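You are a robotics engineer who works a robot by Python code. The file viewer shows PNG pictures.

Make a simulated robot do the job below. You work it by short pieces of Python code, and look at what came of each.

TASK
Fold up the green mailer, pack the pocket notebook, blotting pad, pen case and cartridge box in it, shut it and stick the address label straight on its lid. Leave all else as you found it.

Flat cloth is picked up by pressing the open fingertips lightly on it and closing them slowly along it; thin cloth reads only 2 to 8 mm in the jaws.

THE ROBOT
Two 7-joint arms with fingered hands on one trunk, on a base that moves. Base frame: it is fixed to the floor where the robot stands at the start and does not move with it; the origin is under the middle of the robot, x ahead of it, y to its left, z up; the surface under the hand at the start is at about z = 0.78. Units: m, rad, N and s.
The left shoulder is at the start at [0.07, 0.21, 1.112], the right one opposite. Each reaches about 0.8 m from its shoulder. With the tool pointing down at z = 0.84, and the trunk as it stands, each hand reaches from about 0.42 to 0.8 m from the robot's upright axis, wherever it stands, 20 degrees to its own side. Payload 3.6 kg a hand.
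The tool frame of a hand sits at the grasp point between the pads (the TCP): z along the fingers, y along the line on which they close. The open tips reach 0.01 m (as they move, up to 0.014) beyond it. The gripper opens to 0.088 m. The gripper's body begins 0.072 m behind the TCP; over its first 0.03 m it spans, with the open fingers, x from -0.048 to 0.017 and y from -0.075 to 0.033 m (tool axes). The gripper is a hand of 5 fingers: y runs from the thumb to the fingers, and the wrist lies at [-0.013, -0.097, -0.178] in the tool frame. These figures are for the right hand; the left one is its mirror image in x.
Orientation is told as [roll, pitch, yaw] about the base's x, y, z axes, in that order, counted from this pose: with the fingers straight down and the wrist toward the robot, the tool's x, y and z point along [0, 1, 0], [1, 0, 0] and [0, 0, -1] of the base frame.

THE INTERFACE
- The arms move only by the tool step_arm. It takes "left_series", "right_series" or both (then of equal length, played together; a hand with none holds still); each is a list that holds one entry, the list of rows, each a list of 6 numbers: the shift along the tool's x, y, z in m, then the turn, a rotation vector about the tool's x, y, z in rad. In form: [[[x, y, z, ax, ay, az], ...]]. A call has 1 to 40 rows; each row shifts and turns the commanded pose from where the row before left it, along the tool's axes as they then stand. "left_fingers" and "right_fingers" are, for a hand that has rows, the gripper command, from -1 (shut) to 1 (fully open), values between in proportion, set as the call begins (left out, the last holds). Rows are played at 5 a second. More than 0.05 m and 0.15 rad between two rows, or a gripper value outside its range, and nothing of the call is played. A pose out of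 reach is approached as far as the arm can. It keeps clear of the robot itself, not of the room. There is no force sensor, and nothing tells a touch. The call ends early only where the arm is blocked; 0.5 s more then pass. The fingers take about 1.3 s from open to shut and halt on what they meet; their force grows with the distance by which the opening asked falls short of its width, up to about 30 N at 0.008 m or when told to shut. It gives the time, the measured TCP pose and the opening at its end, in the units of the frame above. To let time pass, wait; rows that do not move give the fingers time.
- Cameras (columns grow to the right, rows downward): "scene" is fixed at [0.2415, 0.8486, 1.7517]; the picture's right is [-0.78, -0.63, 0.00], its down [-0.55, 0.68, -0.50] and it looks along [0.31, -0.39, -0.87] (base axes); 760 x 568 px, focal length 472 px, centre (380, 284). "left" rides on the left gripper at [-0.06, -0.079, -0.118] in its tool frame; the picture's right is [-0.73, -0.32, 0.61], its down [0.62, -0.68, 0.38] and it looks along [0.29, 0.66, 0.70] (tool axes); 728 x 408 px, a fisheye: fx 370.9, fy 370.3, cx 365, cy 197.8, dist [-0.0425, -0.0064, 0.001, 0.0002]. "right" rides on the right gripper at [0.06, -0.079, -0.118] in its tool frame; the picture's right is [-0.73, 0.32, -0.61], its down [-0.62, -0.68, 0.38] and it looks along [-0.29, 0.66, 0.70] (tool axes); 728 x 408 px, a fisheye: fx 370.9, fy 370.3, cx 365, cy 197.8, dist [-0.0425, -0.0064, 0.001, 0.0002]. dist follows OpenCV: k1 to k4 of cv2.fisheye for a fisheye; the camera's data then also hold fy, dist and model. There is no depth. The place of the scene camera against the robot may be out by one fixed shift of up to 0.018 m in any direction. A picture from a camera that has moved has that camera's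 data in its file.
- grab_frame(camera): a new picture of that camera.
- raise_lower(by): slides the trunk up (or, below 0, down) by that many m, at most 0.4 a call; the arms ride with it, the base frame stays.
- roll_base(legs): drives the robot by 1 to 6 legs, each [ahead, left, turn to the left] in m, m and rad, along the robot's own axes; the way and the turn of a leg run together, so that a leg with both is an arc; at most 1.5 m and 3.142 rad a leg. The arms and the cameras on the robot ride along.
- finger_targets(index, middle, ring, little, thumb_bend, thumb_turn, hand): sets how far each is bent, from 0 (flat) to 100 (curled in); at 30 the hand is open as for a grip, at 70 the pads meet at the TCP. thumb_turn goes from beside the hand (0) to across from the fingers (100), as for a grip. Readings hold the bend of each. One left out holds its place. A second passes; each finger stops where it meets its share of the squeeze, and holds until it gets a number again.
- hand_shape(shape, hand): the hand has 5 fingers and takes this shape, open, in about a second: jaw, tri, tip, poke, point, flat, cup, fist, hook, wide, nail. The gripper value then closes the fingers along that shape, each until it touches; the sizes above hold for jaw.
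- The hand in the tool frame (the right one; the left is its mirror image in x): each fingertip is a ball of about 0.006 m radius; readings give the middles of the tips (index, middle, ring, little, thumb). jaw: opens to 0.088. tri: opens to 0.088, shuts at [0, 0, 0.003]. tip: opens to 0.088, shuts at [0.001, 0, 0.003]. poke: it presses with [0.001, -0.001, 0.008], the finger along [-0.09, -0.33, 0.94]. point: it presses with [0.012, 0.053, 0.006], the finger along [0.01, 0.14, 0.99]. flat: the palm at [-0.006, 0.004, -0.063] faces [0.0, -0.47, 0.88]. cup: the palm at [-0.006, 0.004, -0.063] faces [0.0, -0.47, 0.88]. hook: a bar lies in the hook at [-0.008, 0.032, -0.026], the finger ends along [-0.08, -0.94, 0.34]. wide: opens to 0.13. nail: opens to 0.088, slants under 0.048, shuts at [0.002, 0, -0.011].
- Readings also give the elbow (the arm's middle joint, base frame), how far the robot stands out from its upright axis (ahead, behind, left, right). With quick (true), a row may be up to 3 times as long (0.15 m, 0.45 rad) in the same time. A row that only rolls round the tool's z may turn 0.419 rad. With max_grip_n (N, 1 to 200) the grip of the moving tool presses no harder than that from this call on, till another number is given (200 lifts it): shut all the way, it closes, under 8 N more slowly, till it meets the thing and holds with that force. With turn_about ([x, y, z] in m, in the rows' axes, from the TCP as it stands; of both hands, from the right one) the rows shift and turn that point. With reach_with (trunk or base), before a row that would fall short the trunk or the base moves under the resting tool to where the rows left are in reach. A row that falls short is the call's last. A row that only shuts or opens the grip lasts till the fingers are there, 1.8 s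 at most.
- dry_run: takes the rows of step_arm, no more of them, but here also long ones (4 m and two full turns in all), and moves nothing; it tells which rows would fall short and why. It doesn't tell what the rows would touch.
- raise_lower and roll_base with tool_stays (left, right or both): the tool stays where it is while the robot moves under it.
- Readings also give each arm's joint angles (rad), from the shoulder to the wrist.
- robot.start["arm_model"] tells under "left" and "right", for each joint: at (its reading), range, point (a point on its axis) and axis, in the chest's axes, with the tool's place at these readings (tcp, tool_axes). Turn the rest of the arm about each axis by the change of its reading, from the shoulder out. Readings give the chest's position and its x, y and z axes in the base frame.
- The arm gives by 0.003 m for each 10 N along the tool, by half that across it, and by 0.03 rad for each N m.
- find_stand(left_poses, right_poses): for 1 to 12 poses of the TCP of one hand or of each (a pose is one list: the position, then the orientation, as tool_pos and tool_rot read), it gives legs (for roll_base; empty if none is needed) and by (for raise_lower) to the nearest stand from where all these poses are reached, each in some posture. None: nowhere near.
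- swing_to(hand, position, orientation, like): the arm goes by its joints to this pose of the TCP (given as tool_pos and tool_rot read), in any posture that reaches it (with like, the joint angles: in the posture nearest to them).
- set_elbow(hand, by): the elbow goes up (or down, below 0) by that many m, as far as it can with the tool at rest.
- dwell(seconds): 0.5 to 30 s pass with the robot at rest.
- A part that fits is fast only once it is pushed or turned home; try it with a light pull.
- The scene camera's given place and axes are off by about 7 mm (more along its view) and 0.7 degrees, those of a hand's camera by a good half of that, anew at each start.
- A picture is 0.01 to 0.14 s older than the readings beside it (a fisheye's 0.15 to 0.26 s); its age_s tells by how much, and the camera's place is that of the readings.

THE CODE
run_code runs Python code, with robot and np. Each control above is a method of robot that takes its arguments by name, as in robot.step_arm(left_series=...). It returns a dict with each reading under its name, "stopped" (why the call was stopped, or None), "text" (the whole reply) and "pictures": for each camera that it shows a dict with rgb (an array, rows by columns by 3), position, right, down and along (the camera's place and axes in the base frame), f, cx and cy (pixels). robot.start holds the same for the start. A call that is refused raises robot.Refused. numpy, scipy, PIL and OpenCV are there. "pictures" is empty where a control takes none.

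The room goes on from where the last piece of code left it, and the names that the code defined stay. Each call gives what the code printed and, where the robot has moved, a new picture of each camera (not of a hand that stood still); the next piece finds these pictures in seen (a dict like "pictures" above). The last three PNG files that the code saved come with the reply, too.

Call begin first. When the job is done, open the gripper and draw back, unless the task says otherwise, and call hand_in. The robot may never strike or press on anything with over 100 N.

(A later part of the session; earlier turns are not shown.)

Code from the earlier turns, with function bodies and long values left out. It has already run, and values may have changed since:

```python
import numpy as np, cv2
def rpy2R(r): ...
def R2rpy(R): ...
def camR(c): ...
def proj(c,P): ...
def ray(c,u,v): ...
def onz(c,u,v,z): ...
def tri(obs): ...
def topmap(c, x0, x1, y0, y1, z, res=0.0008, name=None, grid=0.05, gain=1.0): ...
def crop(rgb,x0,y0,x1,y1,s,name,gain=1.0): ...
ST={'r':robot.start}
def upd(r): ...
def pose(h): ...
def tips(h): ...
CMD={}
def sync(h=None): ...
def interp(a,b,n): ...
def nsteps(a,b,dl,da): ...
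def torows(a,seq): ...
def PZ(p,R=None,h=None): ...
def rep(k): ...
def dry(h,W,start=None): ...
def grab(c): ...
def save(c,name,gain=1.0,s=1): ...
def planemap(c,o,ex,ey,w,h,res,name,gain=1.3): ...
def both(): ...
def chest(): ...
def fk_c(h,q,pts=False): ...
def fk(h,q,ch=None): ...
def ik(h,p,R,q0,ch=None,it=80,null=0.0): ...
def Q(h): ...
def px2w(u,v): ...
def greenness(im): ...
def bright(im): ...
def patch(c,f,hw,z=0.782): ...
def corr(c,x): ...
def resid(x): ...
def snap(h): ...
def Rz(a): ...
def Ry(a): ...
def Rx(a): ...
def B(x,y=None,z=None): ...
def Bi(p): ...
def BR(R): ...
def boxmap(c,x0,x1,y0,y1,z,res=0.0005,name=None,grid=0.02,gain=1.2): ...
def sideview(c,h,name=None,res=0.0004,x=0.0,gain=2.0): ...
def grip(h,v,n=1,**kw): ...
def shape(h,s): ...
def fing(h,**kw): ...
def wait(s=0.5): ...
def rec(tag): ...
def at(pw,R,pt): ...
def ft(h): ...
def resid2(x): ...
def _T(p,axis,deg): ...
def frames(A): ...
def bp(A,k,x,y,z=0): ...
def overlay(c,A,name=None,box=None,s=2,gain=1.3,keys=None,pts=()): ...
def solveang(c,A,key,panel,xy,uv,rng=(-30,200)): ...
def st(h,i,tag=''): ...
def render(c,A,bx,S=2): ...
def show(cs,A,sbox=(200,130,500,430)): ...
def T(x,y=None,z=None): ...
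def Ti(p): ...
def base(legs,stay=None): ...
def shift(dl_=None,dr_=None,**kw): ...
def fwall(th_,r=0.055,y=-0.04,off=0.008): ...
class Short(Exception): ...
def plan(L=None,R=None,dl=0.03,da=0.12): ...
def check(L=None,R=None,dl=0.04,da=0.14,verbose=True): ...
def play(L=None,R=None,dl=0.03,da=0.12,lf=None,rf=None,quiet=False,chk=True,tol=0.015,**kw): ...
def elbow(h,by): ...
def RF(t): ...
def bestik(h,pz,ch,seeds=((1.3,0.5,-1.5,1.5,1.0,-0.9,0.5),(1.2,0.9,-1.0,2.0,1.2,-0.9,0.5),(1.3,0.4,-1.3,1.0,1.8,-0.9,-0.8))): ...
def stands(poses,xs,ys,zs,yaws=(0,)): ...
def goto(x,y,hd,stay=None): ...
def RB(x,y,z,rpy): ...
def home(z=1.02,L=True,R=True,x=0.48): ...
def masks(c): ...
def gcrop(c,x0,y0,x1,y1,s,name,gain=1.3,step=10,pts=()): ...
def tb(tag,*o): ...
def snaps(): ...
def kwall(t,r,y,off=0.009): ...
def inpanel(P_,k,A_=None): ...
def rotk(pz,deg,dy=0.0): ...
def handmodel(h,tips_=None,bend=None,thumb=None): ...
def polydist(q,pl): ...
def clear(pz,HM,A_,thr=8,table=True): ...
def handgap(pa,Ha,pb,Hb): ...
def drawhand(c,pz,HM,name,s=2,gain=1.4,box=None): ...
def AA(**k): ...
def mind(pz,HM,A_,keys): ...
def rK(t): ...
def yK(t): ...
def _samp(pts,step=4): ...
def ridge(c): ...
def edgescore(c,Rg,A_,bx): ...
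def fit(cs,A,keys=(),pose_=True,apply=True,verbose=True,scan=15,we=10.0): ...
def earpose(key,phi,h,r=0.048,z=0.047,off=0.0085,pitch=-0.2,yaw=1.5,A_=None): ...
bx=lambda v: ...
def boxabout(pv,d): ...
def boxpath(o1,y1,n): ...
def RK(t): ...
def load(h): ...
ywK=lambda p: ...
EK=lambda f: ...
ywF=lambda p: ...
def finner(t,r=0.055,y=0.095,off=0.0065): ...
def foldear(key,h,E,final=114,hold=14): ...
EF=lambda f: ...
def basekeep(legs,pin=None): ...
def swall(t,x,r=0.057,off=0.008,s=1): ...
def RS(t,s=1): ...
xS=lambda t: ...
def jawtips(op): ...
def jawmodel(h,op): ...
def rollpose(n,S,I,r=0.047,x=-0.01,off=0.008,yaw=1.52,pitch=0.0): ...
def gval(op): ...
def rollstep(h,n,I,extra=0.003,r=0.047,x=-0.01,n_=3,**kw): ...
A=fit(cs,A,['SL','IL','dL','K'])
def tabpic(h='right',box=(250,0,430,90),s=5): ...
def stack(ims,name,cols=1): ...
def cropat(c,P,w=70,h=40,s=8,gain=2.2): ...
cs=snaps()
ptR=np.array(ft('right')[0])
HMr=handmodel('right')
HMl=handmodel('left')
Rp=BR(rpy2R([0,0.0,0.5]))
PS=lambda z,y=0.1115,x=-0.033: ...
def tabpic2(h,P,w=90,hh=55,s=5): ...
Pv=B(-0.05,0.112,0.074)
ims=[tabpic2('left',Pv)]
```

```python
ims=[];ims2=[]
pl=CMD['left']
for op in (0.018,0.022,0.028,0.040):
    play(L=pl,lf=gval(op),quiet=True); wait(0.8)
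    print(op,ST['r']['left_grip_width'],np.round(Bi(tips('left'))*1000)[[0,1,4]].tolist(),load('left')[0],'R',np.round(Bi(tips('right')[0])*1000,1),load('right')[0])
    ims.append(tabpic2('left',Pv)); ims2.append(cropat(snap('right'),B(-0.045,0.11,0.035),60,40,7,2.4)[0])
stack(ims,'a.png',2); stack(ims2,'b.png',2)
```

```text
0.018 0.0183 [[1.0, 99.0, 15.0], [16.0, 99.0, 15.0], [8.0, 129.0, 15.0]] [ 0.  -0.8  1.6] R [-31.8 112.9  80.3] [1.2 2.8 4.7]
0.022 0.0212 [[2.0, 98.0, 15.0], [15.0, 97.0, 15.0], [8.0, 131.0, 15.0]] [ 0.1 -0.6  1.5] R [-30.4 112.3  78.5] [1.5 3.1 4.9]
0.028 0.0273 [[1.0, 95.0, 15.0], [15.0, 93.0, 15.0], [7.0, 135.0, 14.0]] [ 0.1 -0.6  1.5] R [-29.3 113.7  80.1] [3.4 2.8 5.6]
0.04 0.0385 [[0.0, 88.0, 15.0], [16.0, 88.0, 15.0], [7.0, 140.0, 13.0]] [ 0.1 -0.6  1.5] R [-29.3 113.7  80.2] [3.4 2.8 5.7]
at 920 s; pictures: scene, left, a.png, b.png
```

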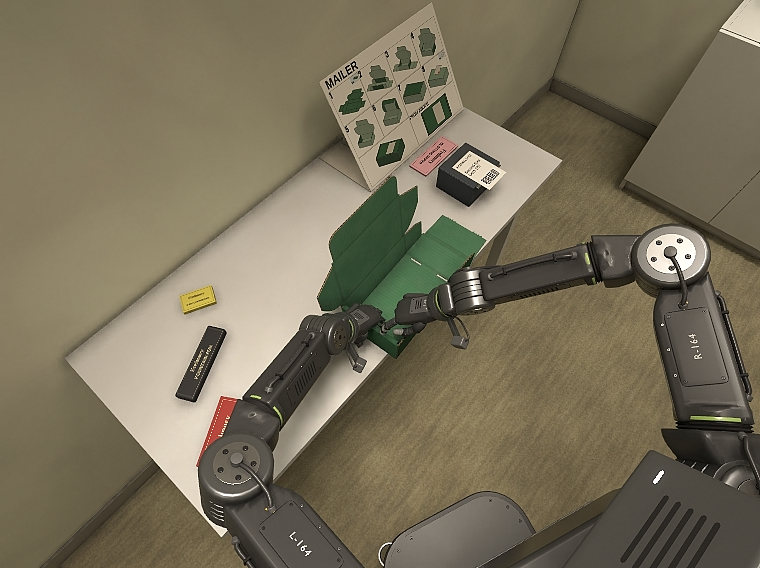

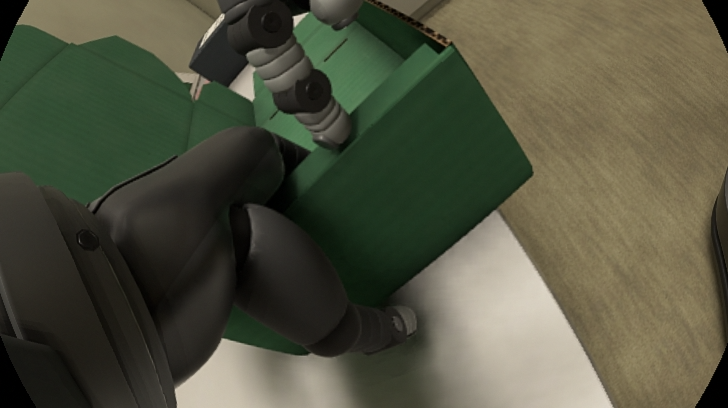

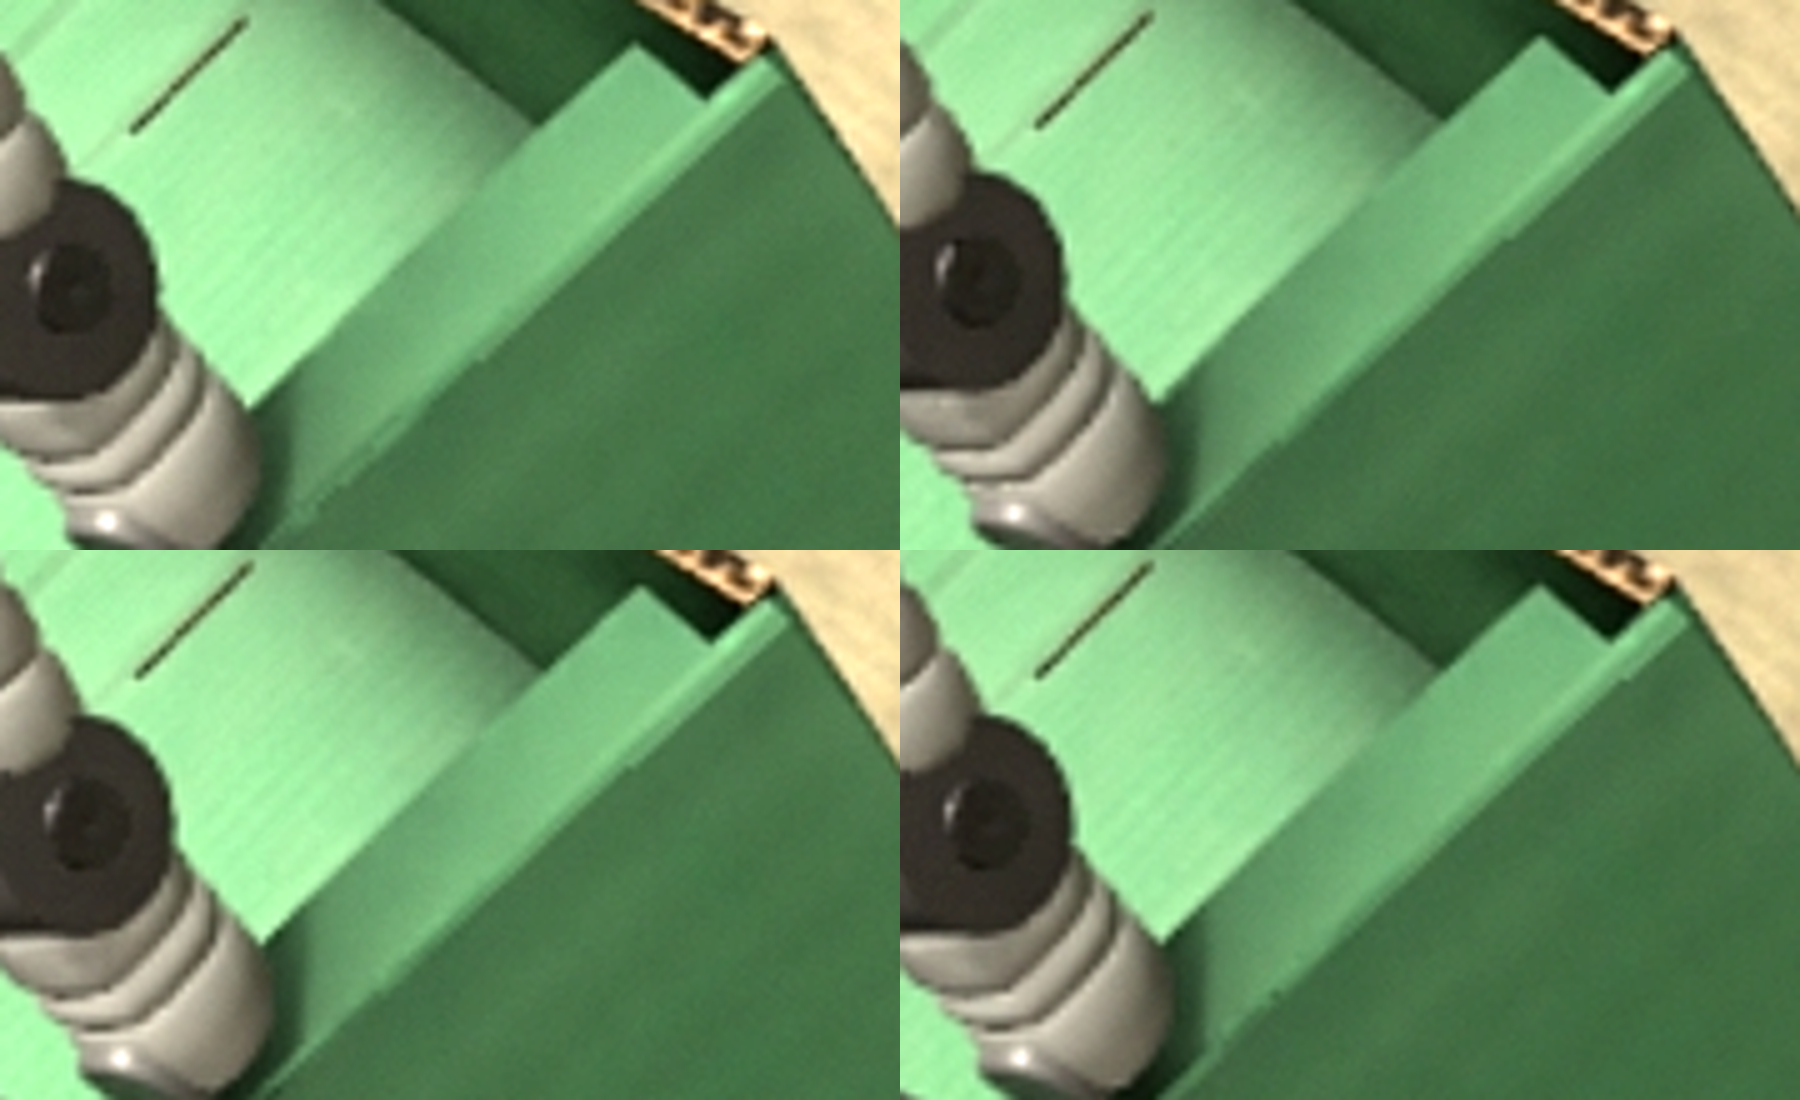

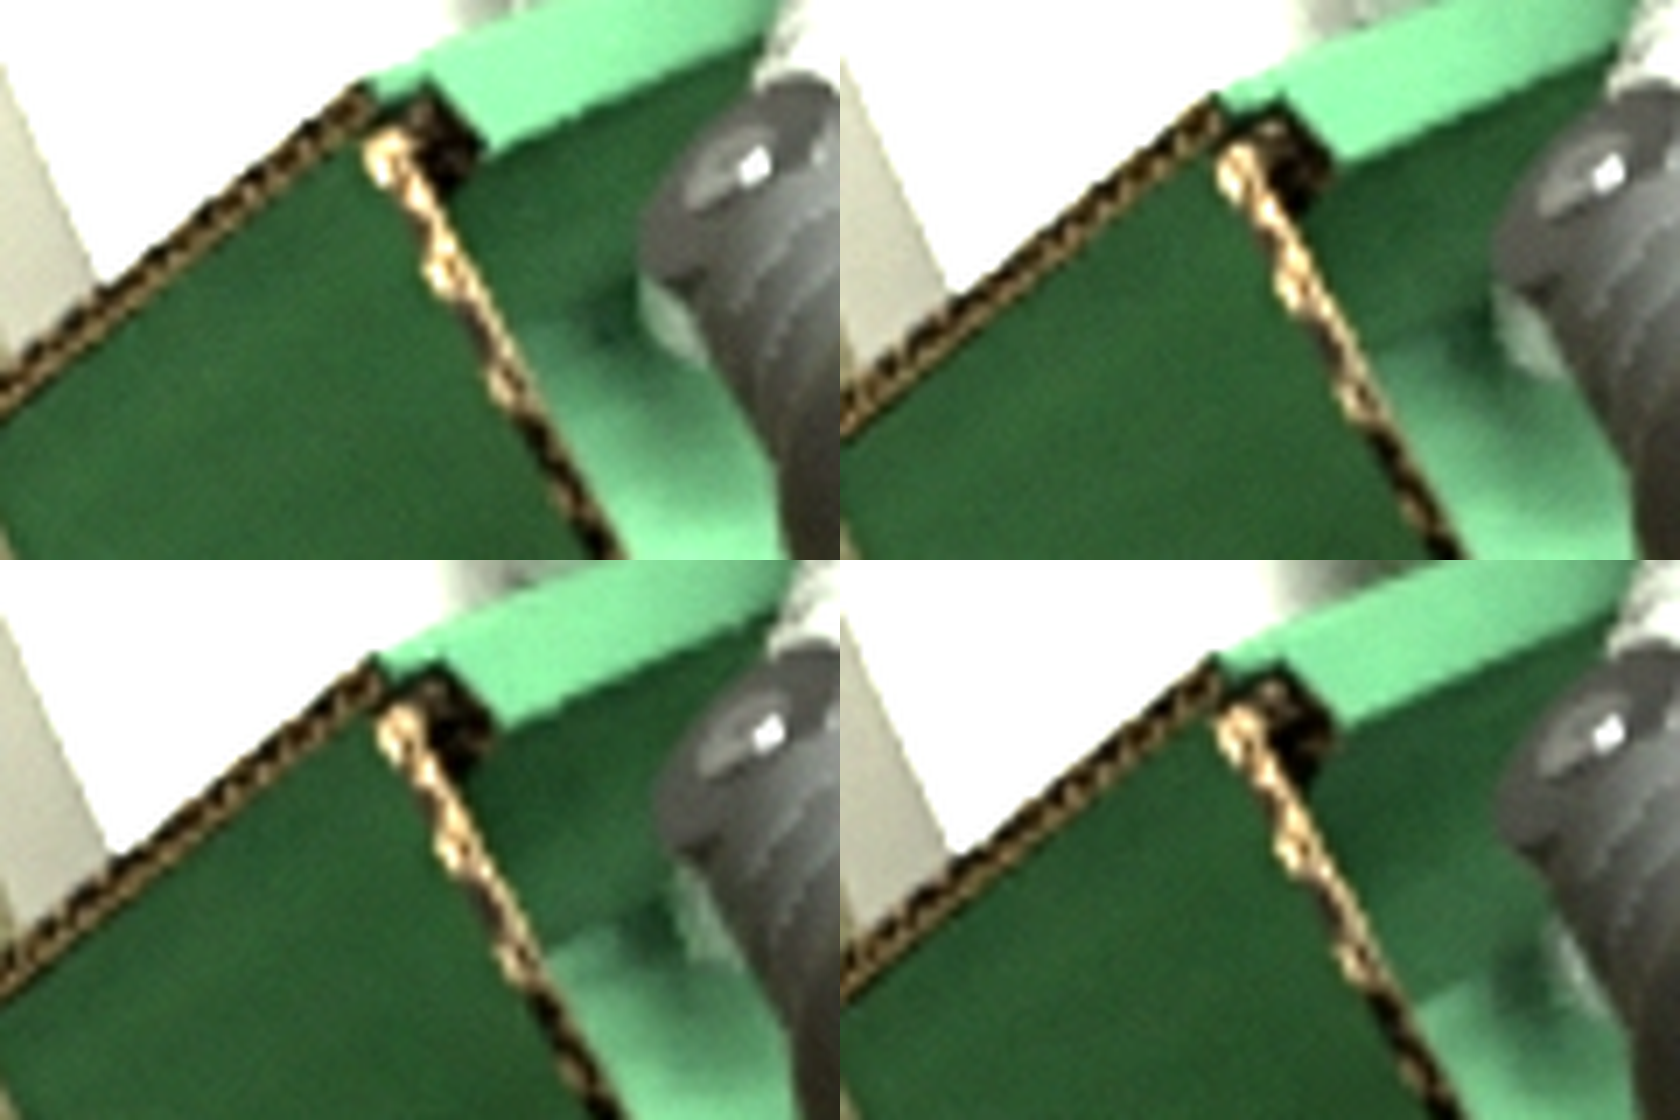

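```python
wait(0.5); cl=snap('left'); cr=snap('right')
_,ol=cropat(cl,Pv,90,55,5); _,orr=cropat(cr,B(-0.045,0.11,0.035),60,40,7)
def uvL(x,y): return (cl,ol[0]+x/5-0.5,ol[1]+y/5-0.5)
def uvR(x,y): return (cr,orr[0]+x/7-0.5,orr[1]+y/7-0.5)
tb('strip inner',uvL(640,37),uvR(497,162)); tb('strip outer',uvL(712,92),uvR(445,100)); tb('wall top outer',uvL(795,75),uvR(375,97)); tb('wall top inner',uvL(768,50),uvR(388,115))
u=np.round(proj(cl,B(-0.069,0.114,0.074))).astype(int); gcrop(cl,u[0]-35,u[1]-25,u[0]+35,u[1]+25,14,'a.png',1.8,5)
u=np.round(proj(cr,B(-0.069,0.114,0.074))).astype(int); gcrop(cr,u[0]-28,u[1]-20,u[0]+28,u[1]+20,18,'b.png',2.2,5)
print(Bi(cl['position']),Bi(cr['position']))
```

```text
strip inner [-68.  110.7  76.6] [0.1 0.1]
strip outer [-68.  116.1  74.4] [0.5 0.5]
wall top outer [-71.9 118.3  73.1] [0.7 0.7]
wall top inner [-72.2 116.6  74.2] [0.3 0.3]
[-0.0537  0.2028  0.1329] [-0.1725  0.0943  0.1978]
at 921 s; pictures: scene, right, a.png, b.png
```

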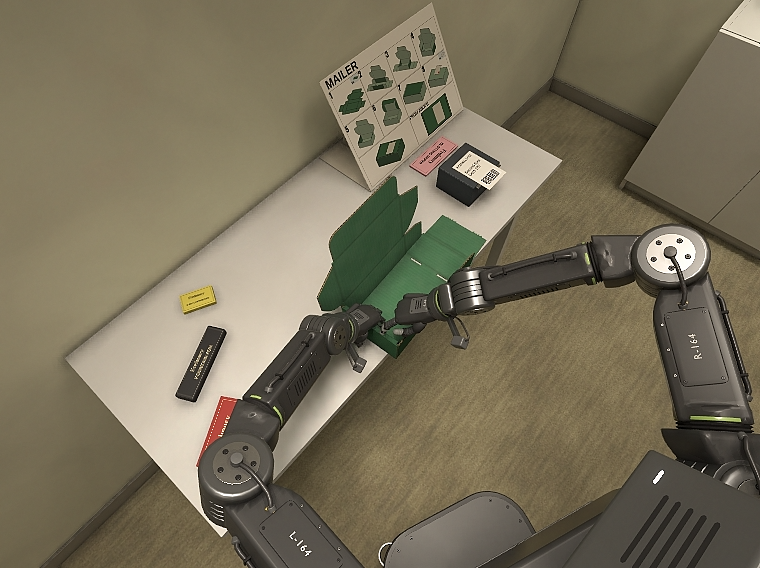

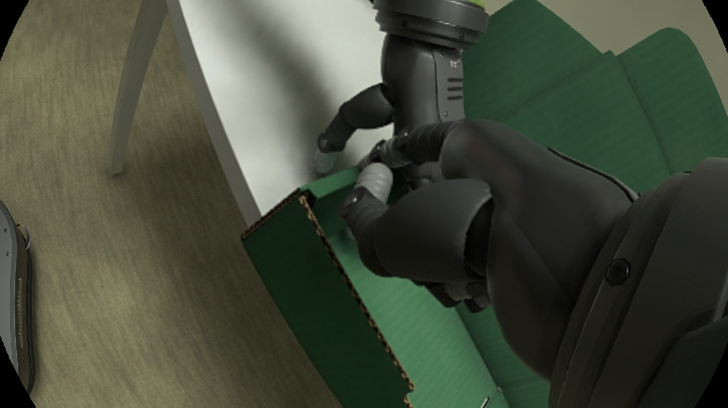

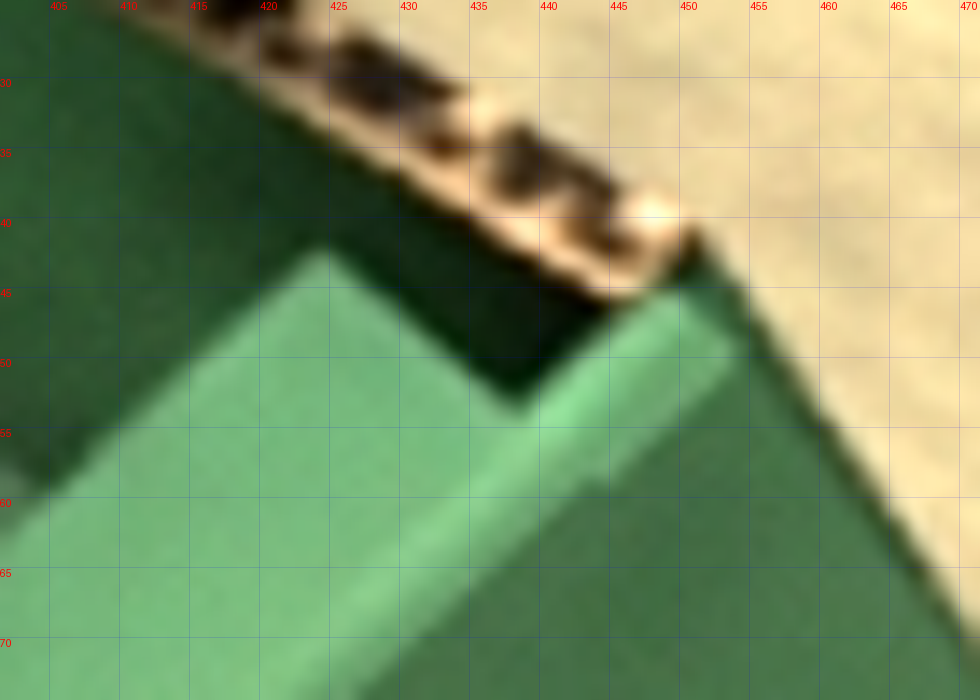

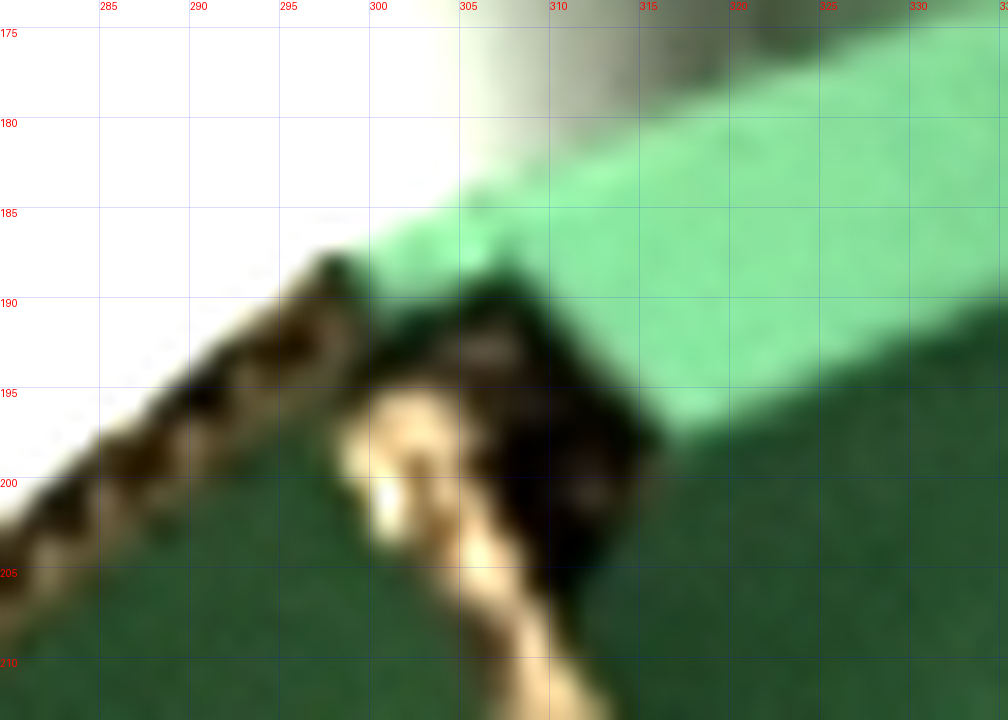

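```python
def strip_pic():
    wait(0.5); return cropat(snap('left'),B(-0.062,0.113,0.074),45,30,10,1.8)[0]
ims=[]
play(R=PS(0.088,0.110),dl=0.004,quiet=True); ims.append(strip_pic()); print(load('right'),np.round(Bi(tips('right')[0])*1000,1))
for z in (0.082,0.078,0.074,0.070,0.067):
    play(R=PS(z,0.1095,-0.036),dl=0.002,quiet=True); l=load('right')
    print(z,np.round(Bi(tips('right')[0])*1000,1),np.round(np.array(ft('right')[0])*1000,1),l); ims.append(strip_pic())
    if l[0][2]>9: break
stack(ims,'a.png',2)
```

```text
(array([0.6, 2. , 1.8]), array([-11.,  -1., -24.])) [-32.7 110.1  88.8]
0.082 [-33.3 108.1  81.6] [11.6 52.1  0.3] (array([3.1, 0.6, 0.6]), array([-11.,  -1., -24.]))
0.078 [-34.  110.3  80. ] [11.1 54.2  0.4] (array([0.2, 2.3, 2.4]), array([ -4., -10., -26.]))
0.074 [-32.9 110.2  79.5] [11.9 54.5 -0.2] (array([1.5, 1.2, 4.9]), array([ -1., -17., -22.]))
0.07 [-33.1 113.7  78.6] [13.3 55.1 -0.1] (array([1.4, 3.2, 7.4]), array([  8., -25., -22.]))
0.067 [-33.  109.9  77.5] [11.7 53.9  0.6] (array([1.8, 1.5, 9.7]), array([ 11., -32., -25.]))
at 930 s; pictures: scene, right, a.png
```

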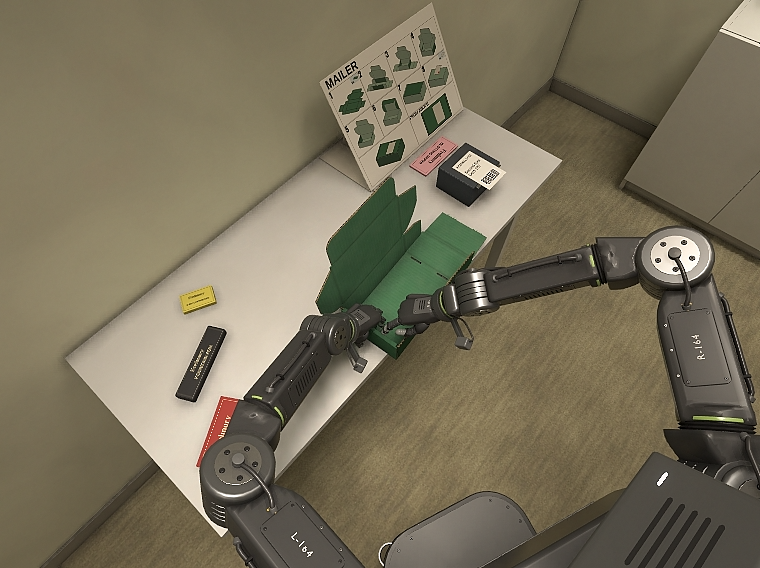

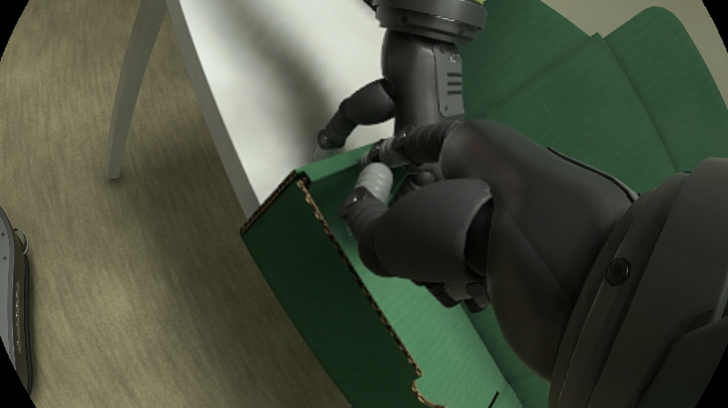

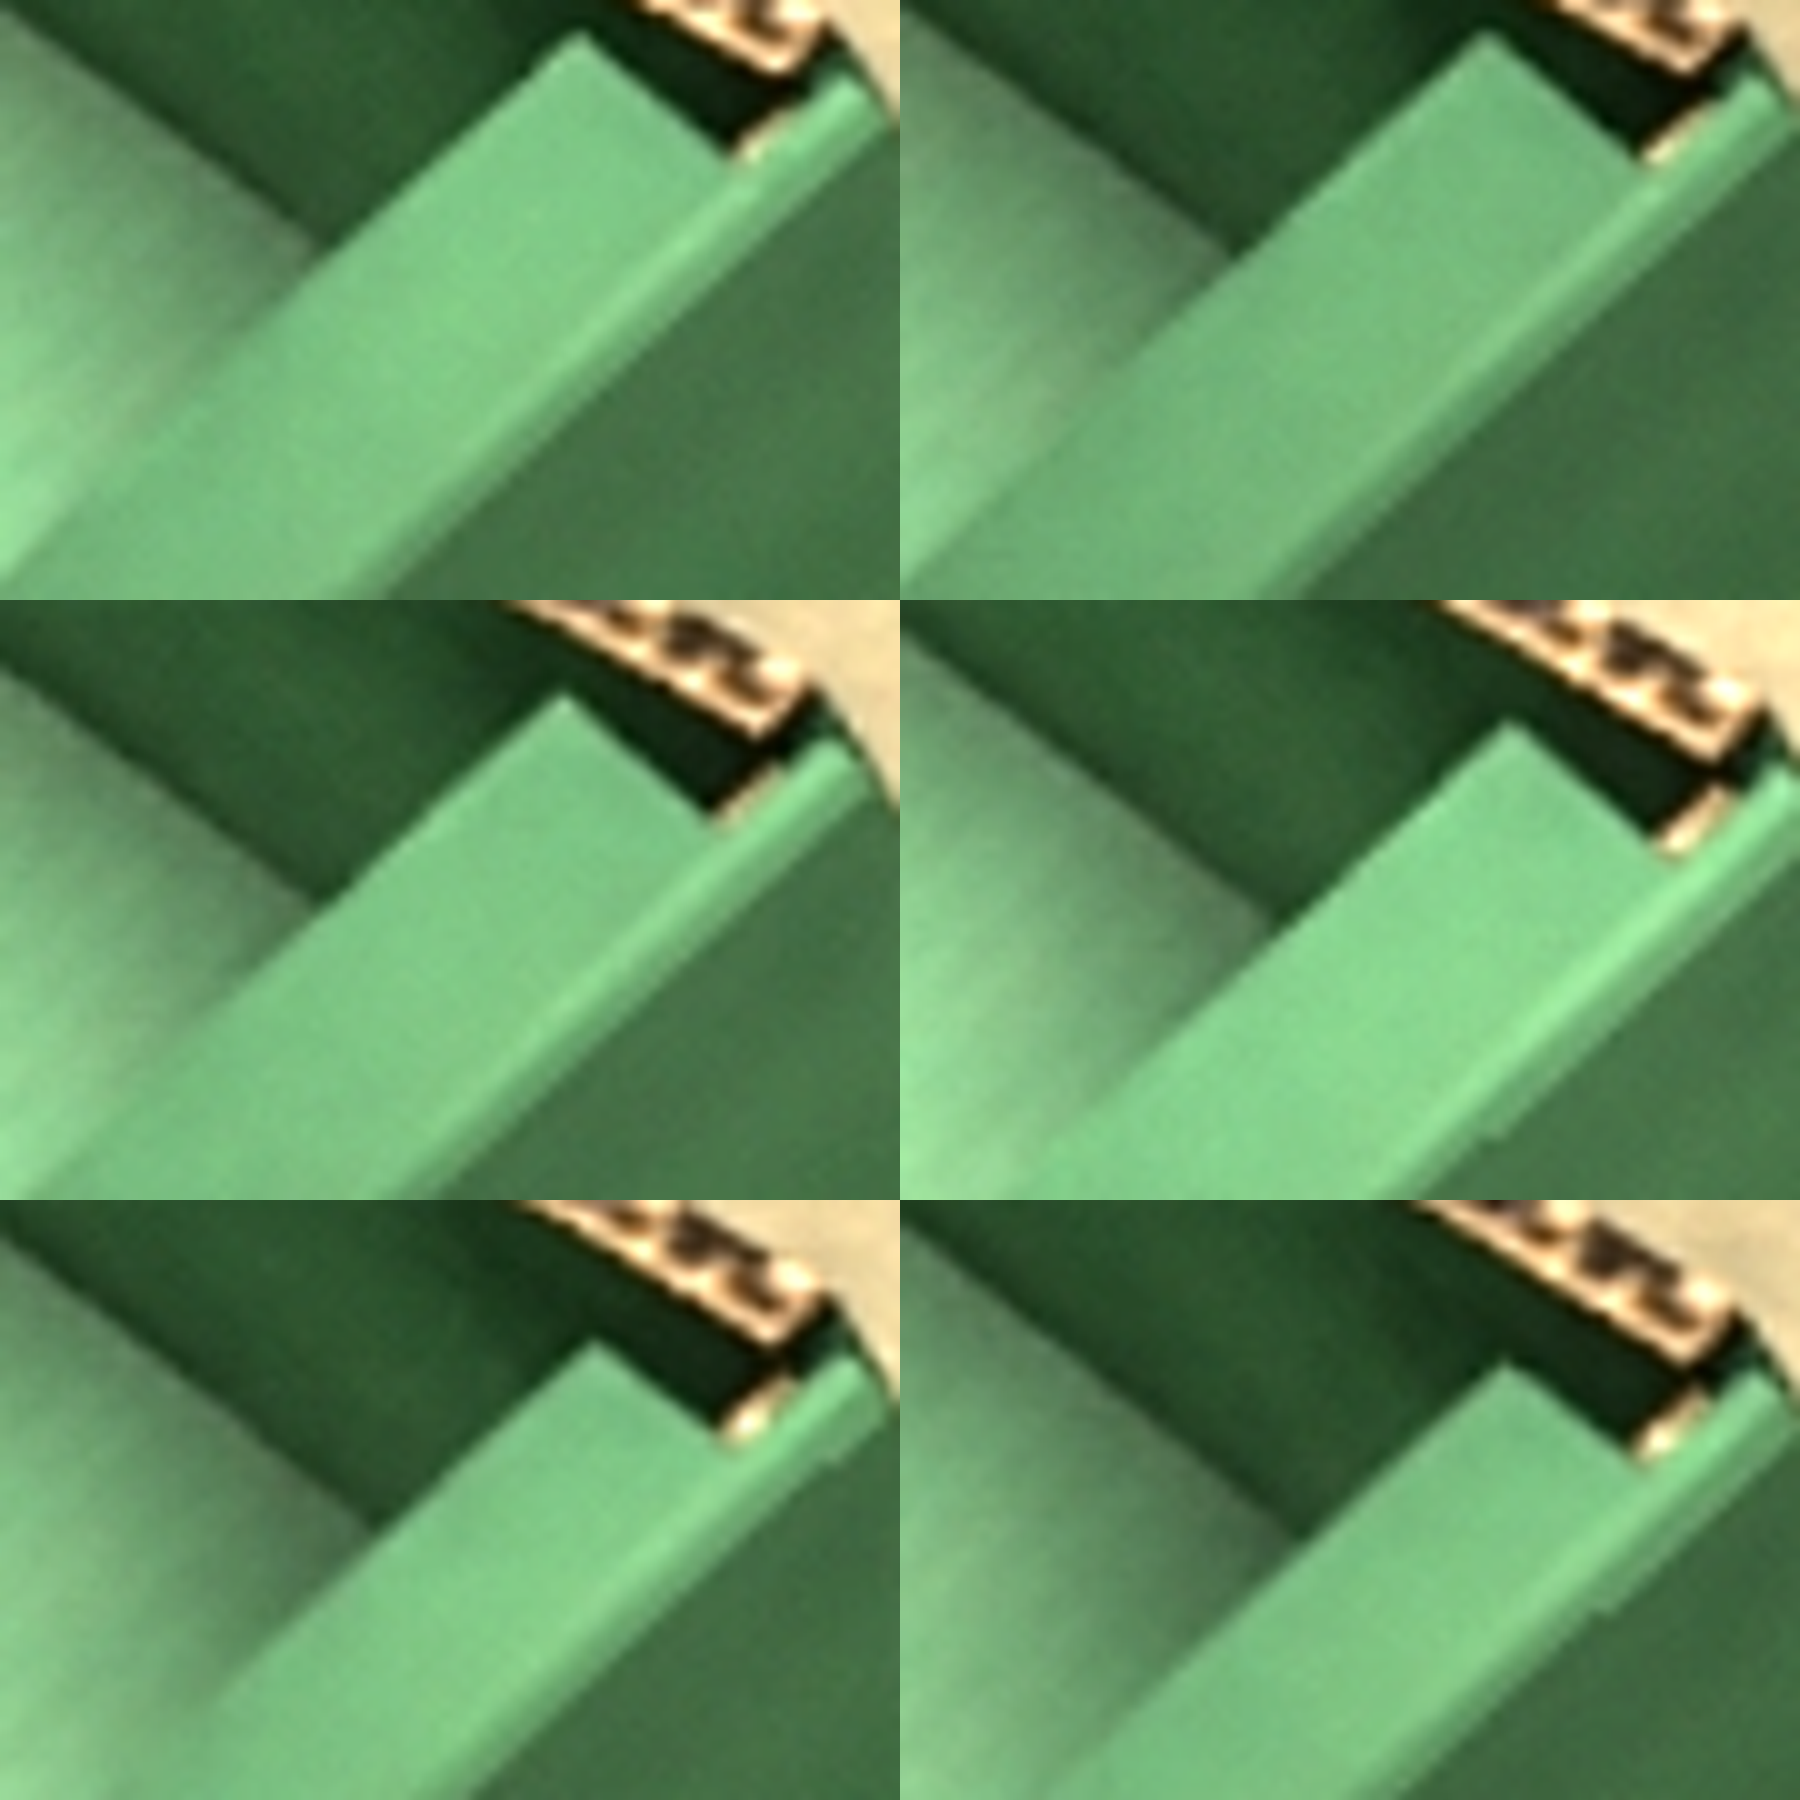

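```python
ims=[]
pl=(B(Bi(pl[0])*[1,0,1]+[0,0.1145,0]),pl[1])
for op in (0.026,0.019,0.015,0.011,0.006):
    play(L=pl,lf=gval(op),quiet=True); wait(0.5)
    print(op,ST['r']['left_grip_width'],np.round(Bi(tips('left'))*1000)[[0,1,4]].tolist(),load('left')[0],'R',np.round(Bi(tips('right')[0])*1000,1),load('right')[0])
    ims.append(strip_pic())
stack(ims,'a.png',2)
```

```text
0.026 0.0277 [[0.0, 95.0, 15.0], [17.0, 93.0, 14.0], [8.0, 132.0, 13.0]] [ 0.2 -1.2  0.3] R [-32.2 109.   77.6] [3.2 0.5 9.2]
0.019 0.022 [[0.0, 95.0, 15.0], [15.0, 95.0, 15.0], [7.0, 127.0, 14.0]] [ 0.  -2.2  1. ] R [-31.8 109.2  77.8] [3.6 0.7 9.4]
0.015 0.0166 [[1.0, 97.0, 14.0], [16.0, 97.0, 14.0], [7.0, 126.0, 15.0]] [-0.1 -2.3  1.5] R [-31.9 108.5  78.2] [3.4 0.8 9.4]
0.011 0.0139 [[0.0, 99.0, 16.0], [16.0, 99.0, 15.0], [7.0, 126.0, 14.0]] [-0.1 -1.9  1.5] R [-32.9 109.8  77.8] [ 2.9  2.2 10.7]
0.006 0.0077 [[1.0, 105.0, 14.0], [14.0, 103.0, 14.0], [7.0, 122.0, 15.0]] [ 0.1 -1.5 -0.2] R [-32.2 109.5  79.7] [ 3.4  2.4 10.5]
at 941 s; pictures: scene, right, left, a.png
```

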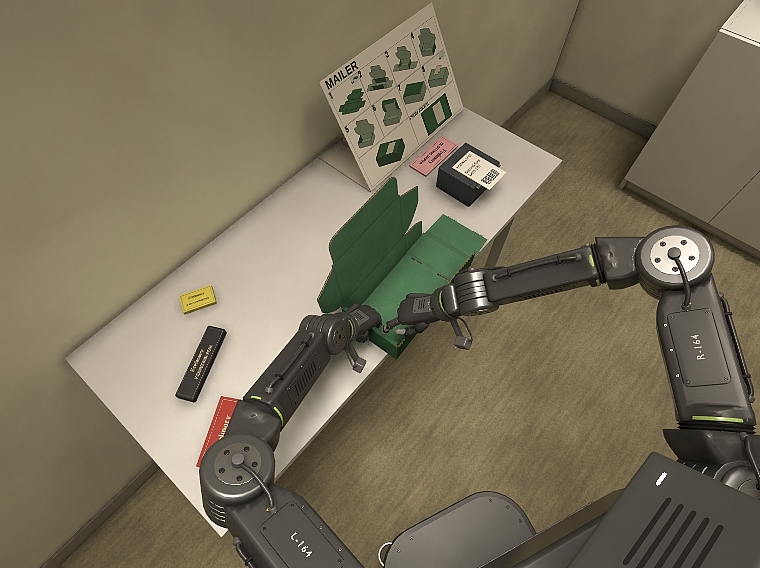

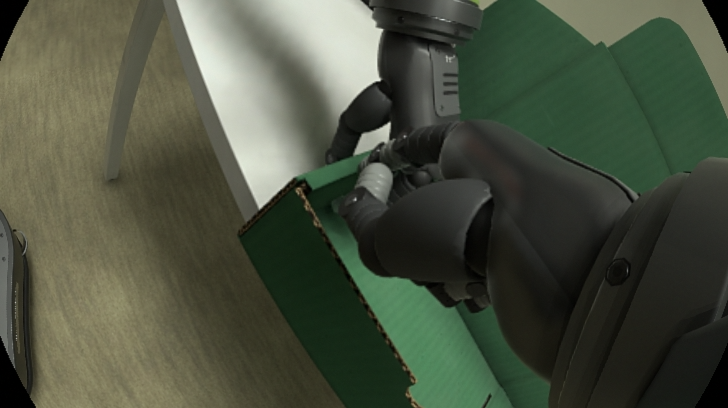

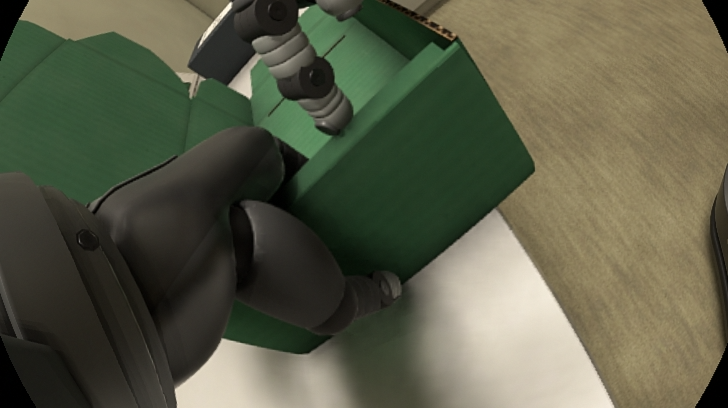

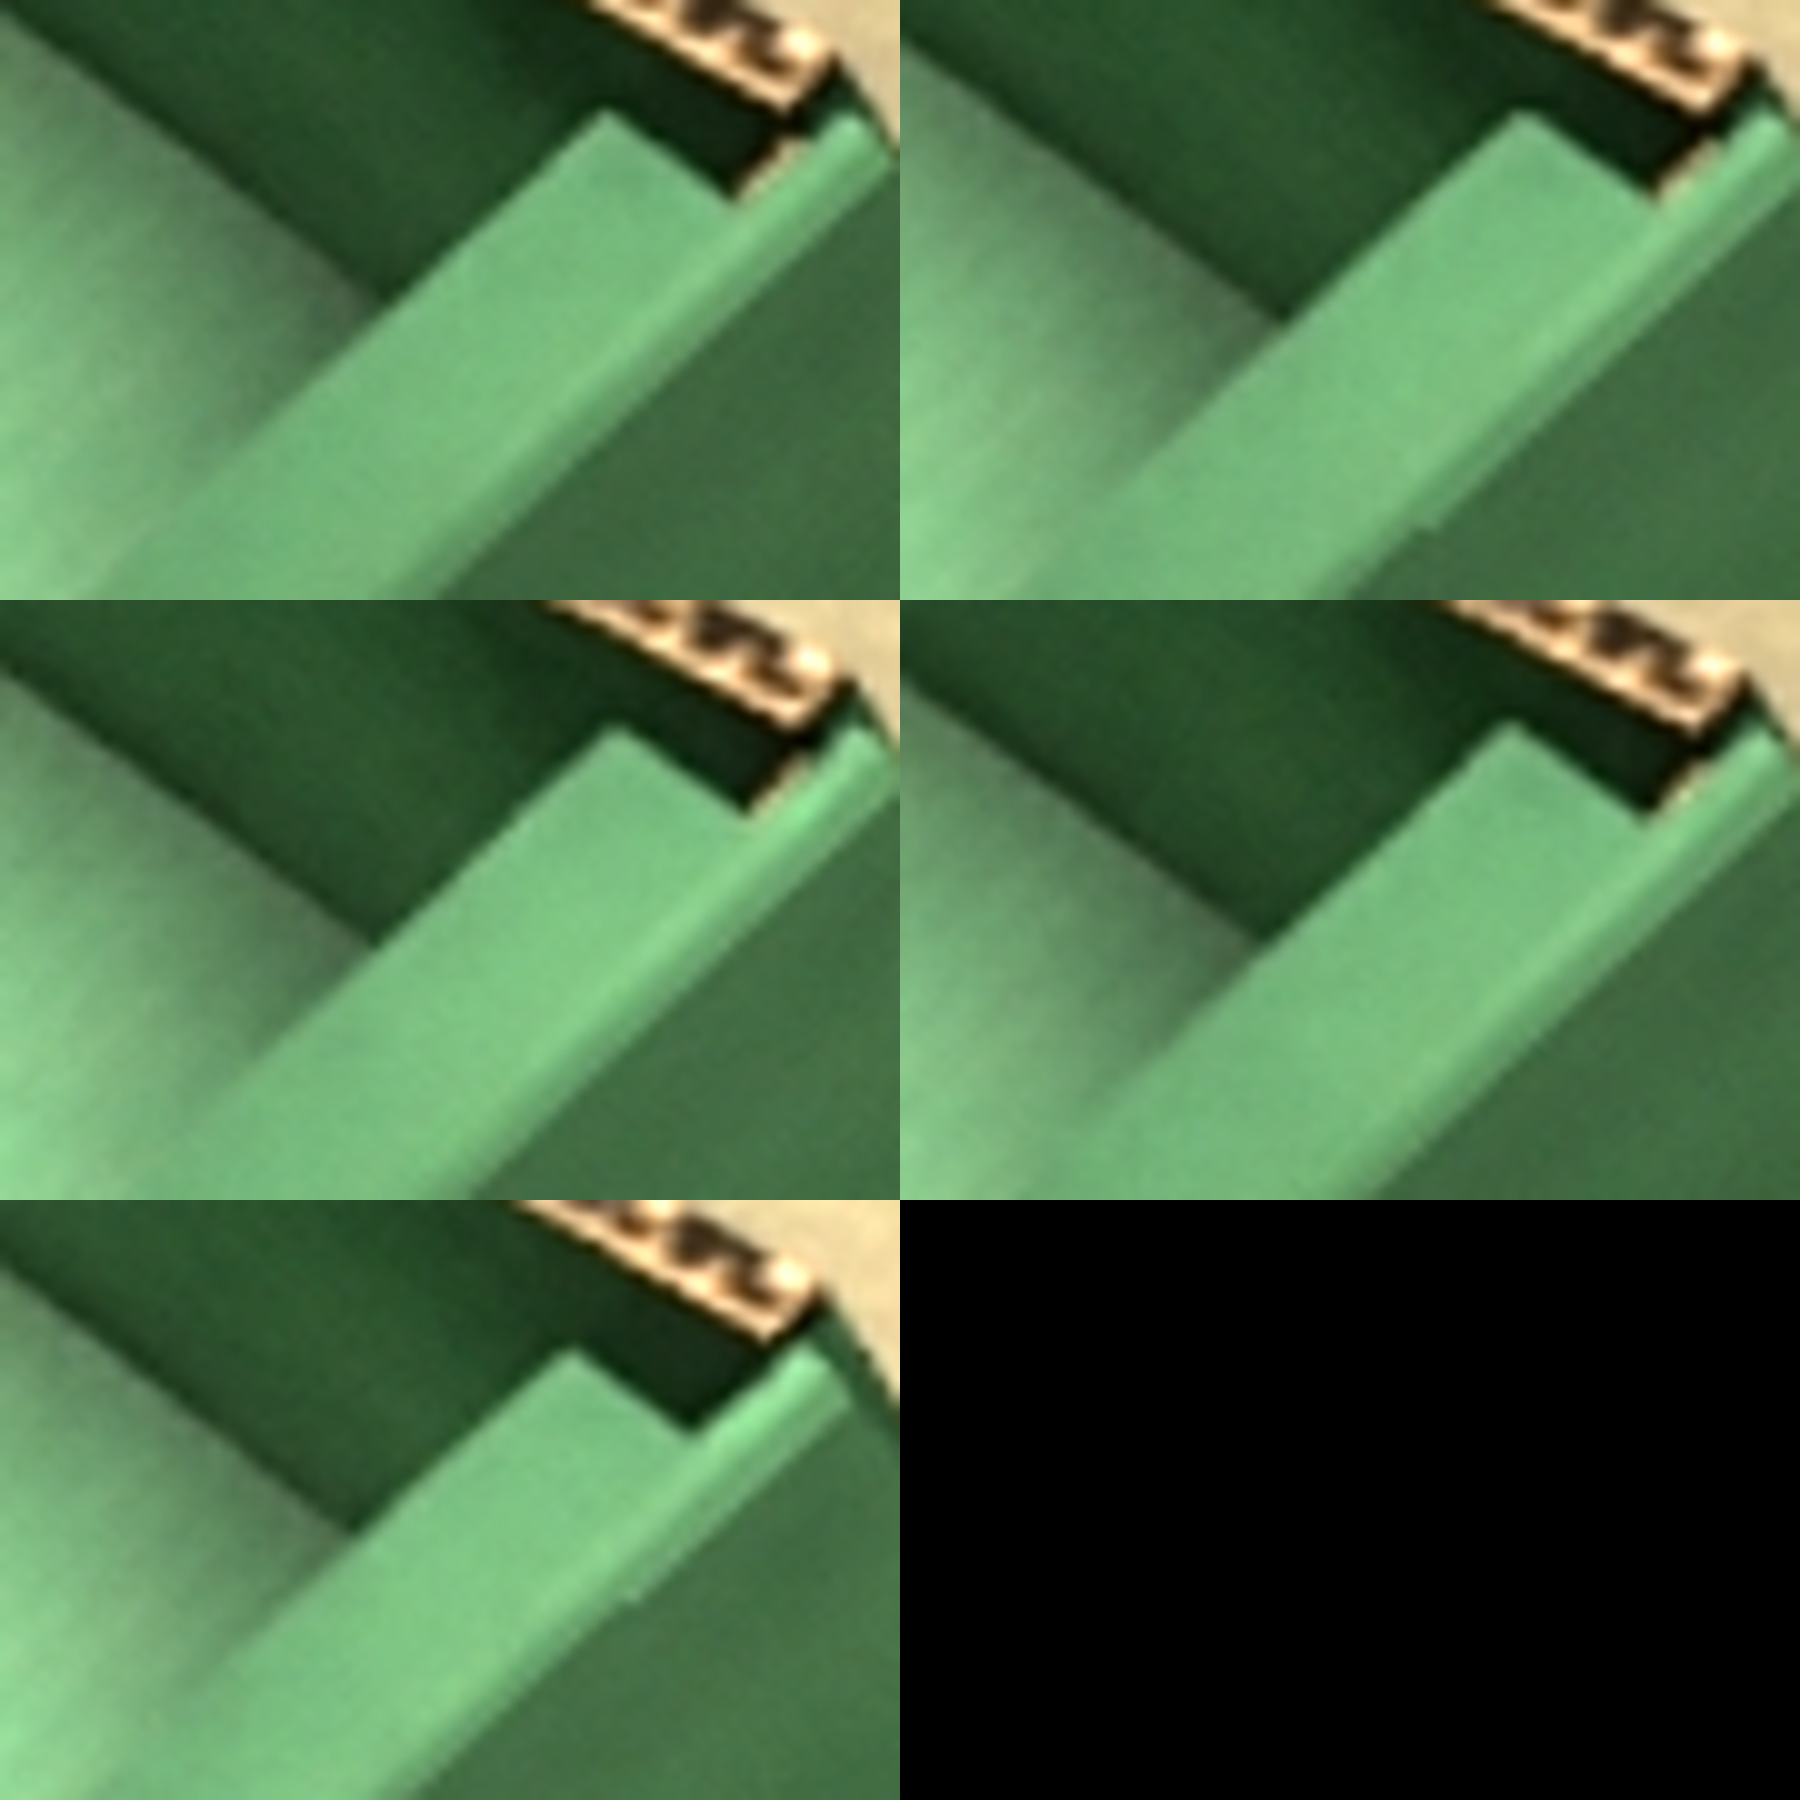

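```python
wait(10)
ims2=[cropat(snap('right'),B(-0.045,0.11,0.035),60,40,7,2.4)[0]]; ims=[strip_pic()]
for op in (0.018,0.030):
    play(L=pl,lf=gval(op),quiet=True); wait(0.8)
    print(op,ST['r']['left_grip_width'],np.round(Bi(tips('left'))*1000)[[0,1,4]].tolist(),load('left')[0],'R',np.round(Bi(tips('right')[0])*1000,1),load('right')[0])
    ims.append(strip_pic()); ims2.append(cropat(snap('right'),B(-0.045,0.11,0.035),60,40,7,2.4)[0])
play(R=PS(0.092,0.1095,-0.036),dl=0.004,quiet=True)
ims.append(strip_pic()); ims2.append(cropat(snap('right'),B(-0.045,0.11,0.035),60,40,7,2.4)[0])
stack(ims,'a.png',2); stack(ims2,'b.png',2)
play(R=(B(-0.045,-0.02,0.11),BR(rpy2R([0,-0.02,1.1]))),dl=0.025); wait(0.5); c=snap('right')
stack([cropat(c,B(x,0.111,0),50,30,8)[0] for x in (-0.037,0.037)],'c.png',2)
```

```text
0.018 0.018 [[1.0, 97.0, 14.0], [15.0, 97.0, 14.0], [7.0, 129.0, 12.0]] [ 0.1 -1.8  0.1] R [-31.5 109.   78.1] [ 3.2  2.  10. ]
0.03 0.0299 [[0.0, 92.0, 13.0], [15.0, 92.0, 14.0], [7.0, 134.0, 12.0]] [ 0.1 -1.9  0.1] R [-32.6 111.1  78.2] [ 3.2  2.  10. ]
right pos [0.4687 0.4061 0.8936] rpy [ 0.001 -0.012  1.097] err [-1.6  2.3  1.6] mm [-0.007  0.004 -0.024] w 0.0806 q [ 1.56  0.52 -1.7   1.13  2.21 -1.1  -1.13]
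at 961 s; pictures: scene, right, left, a.png, b.png, c.png
```

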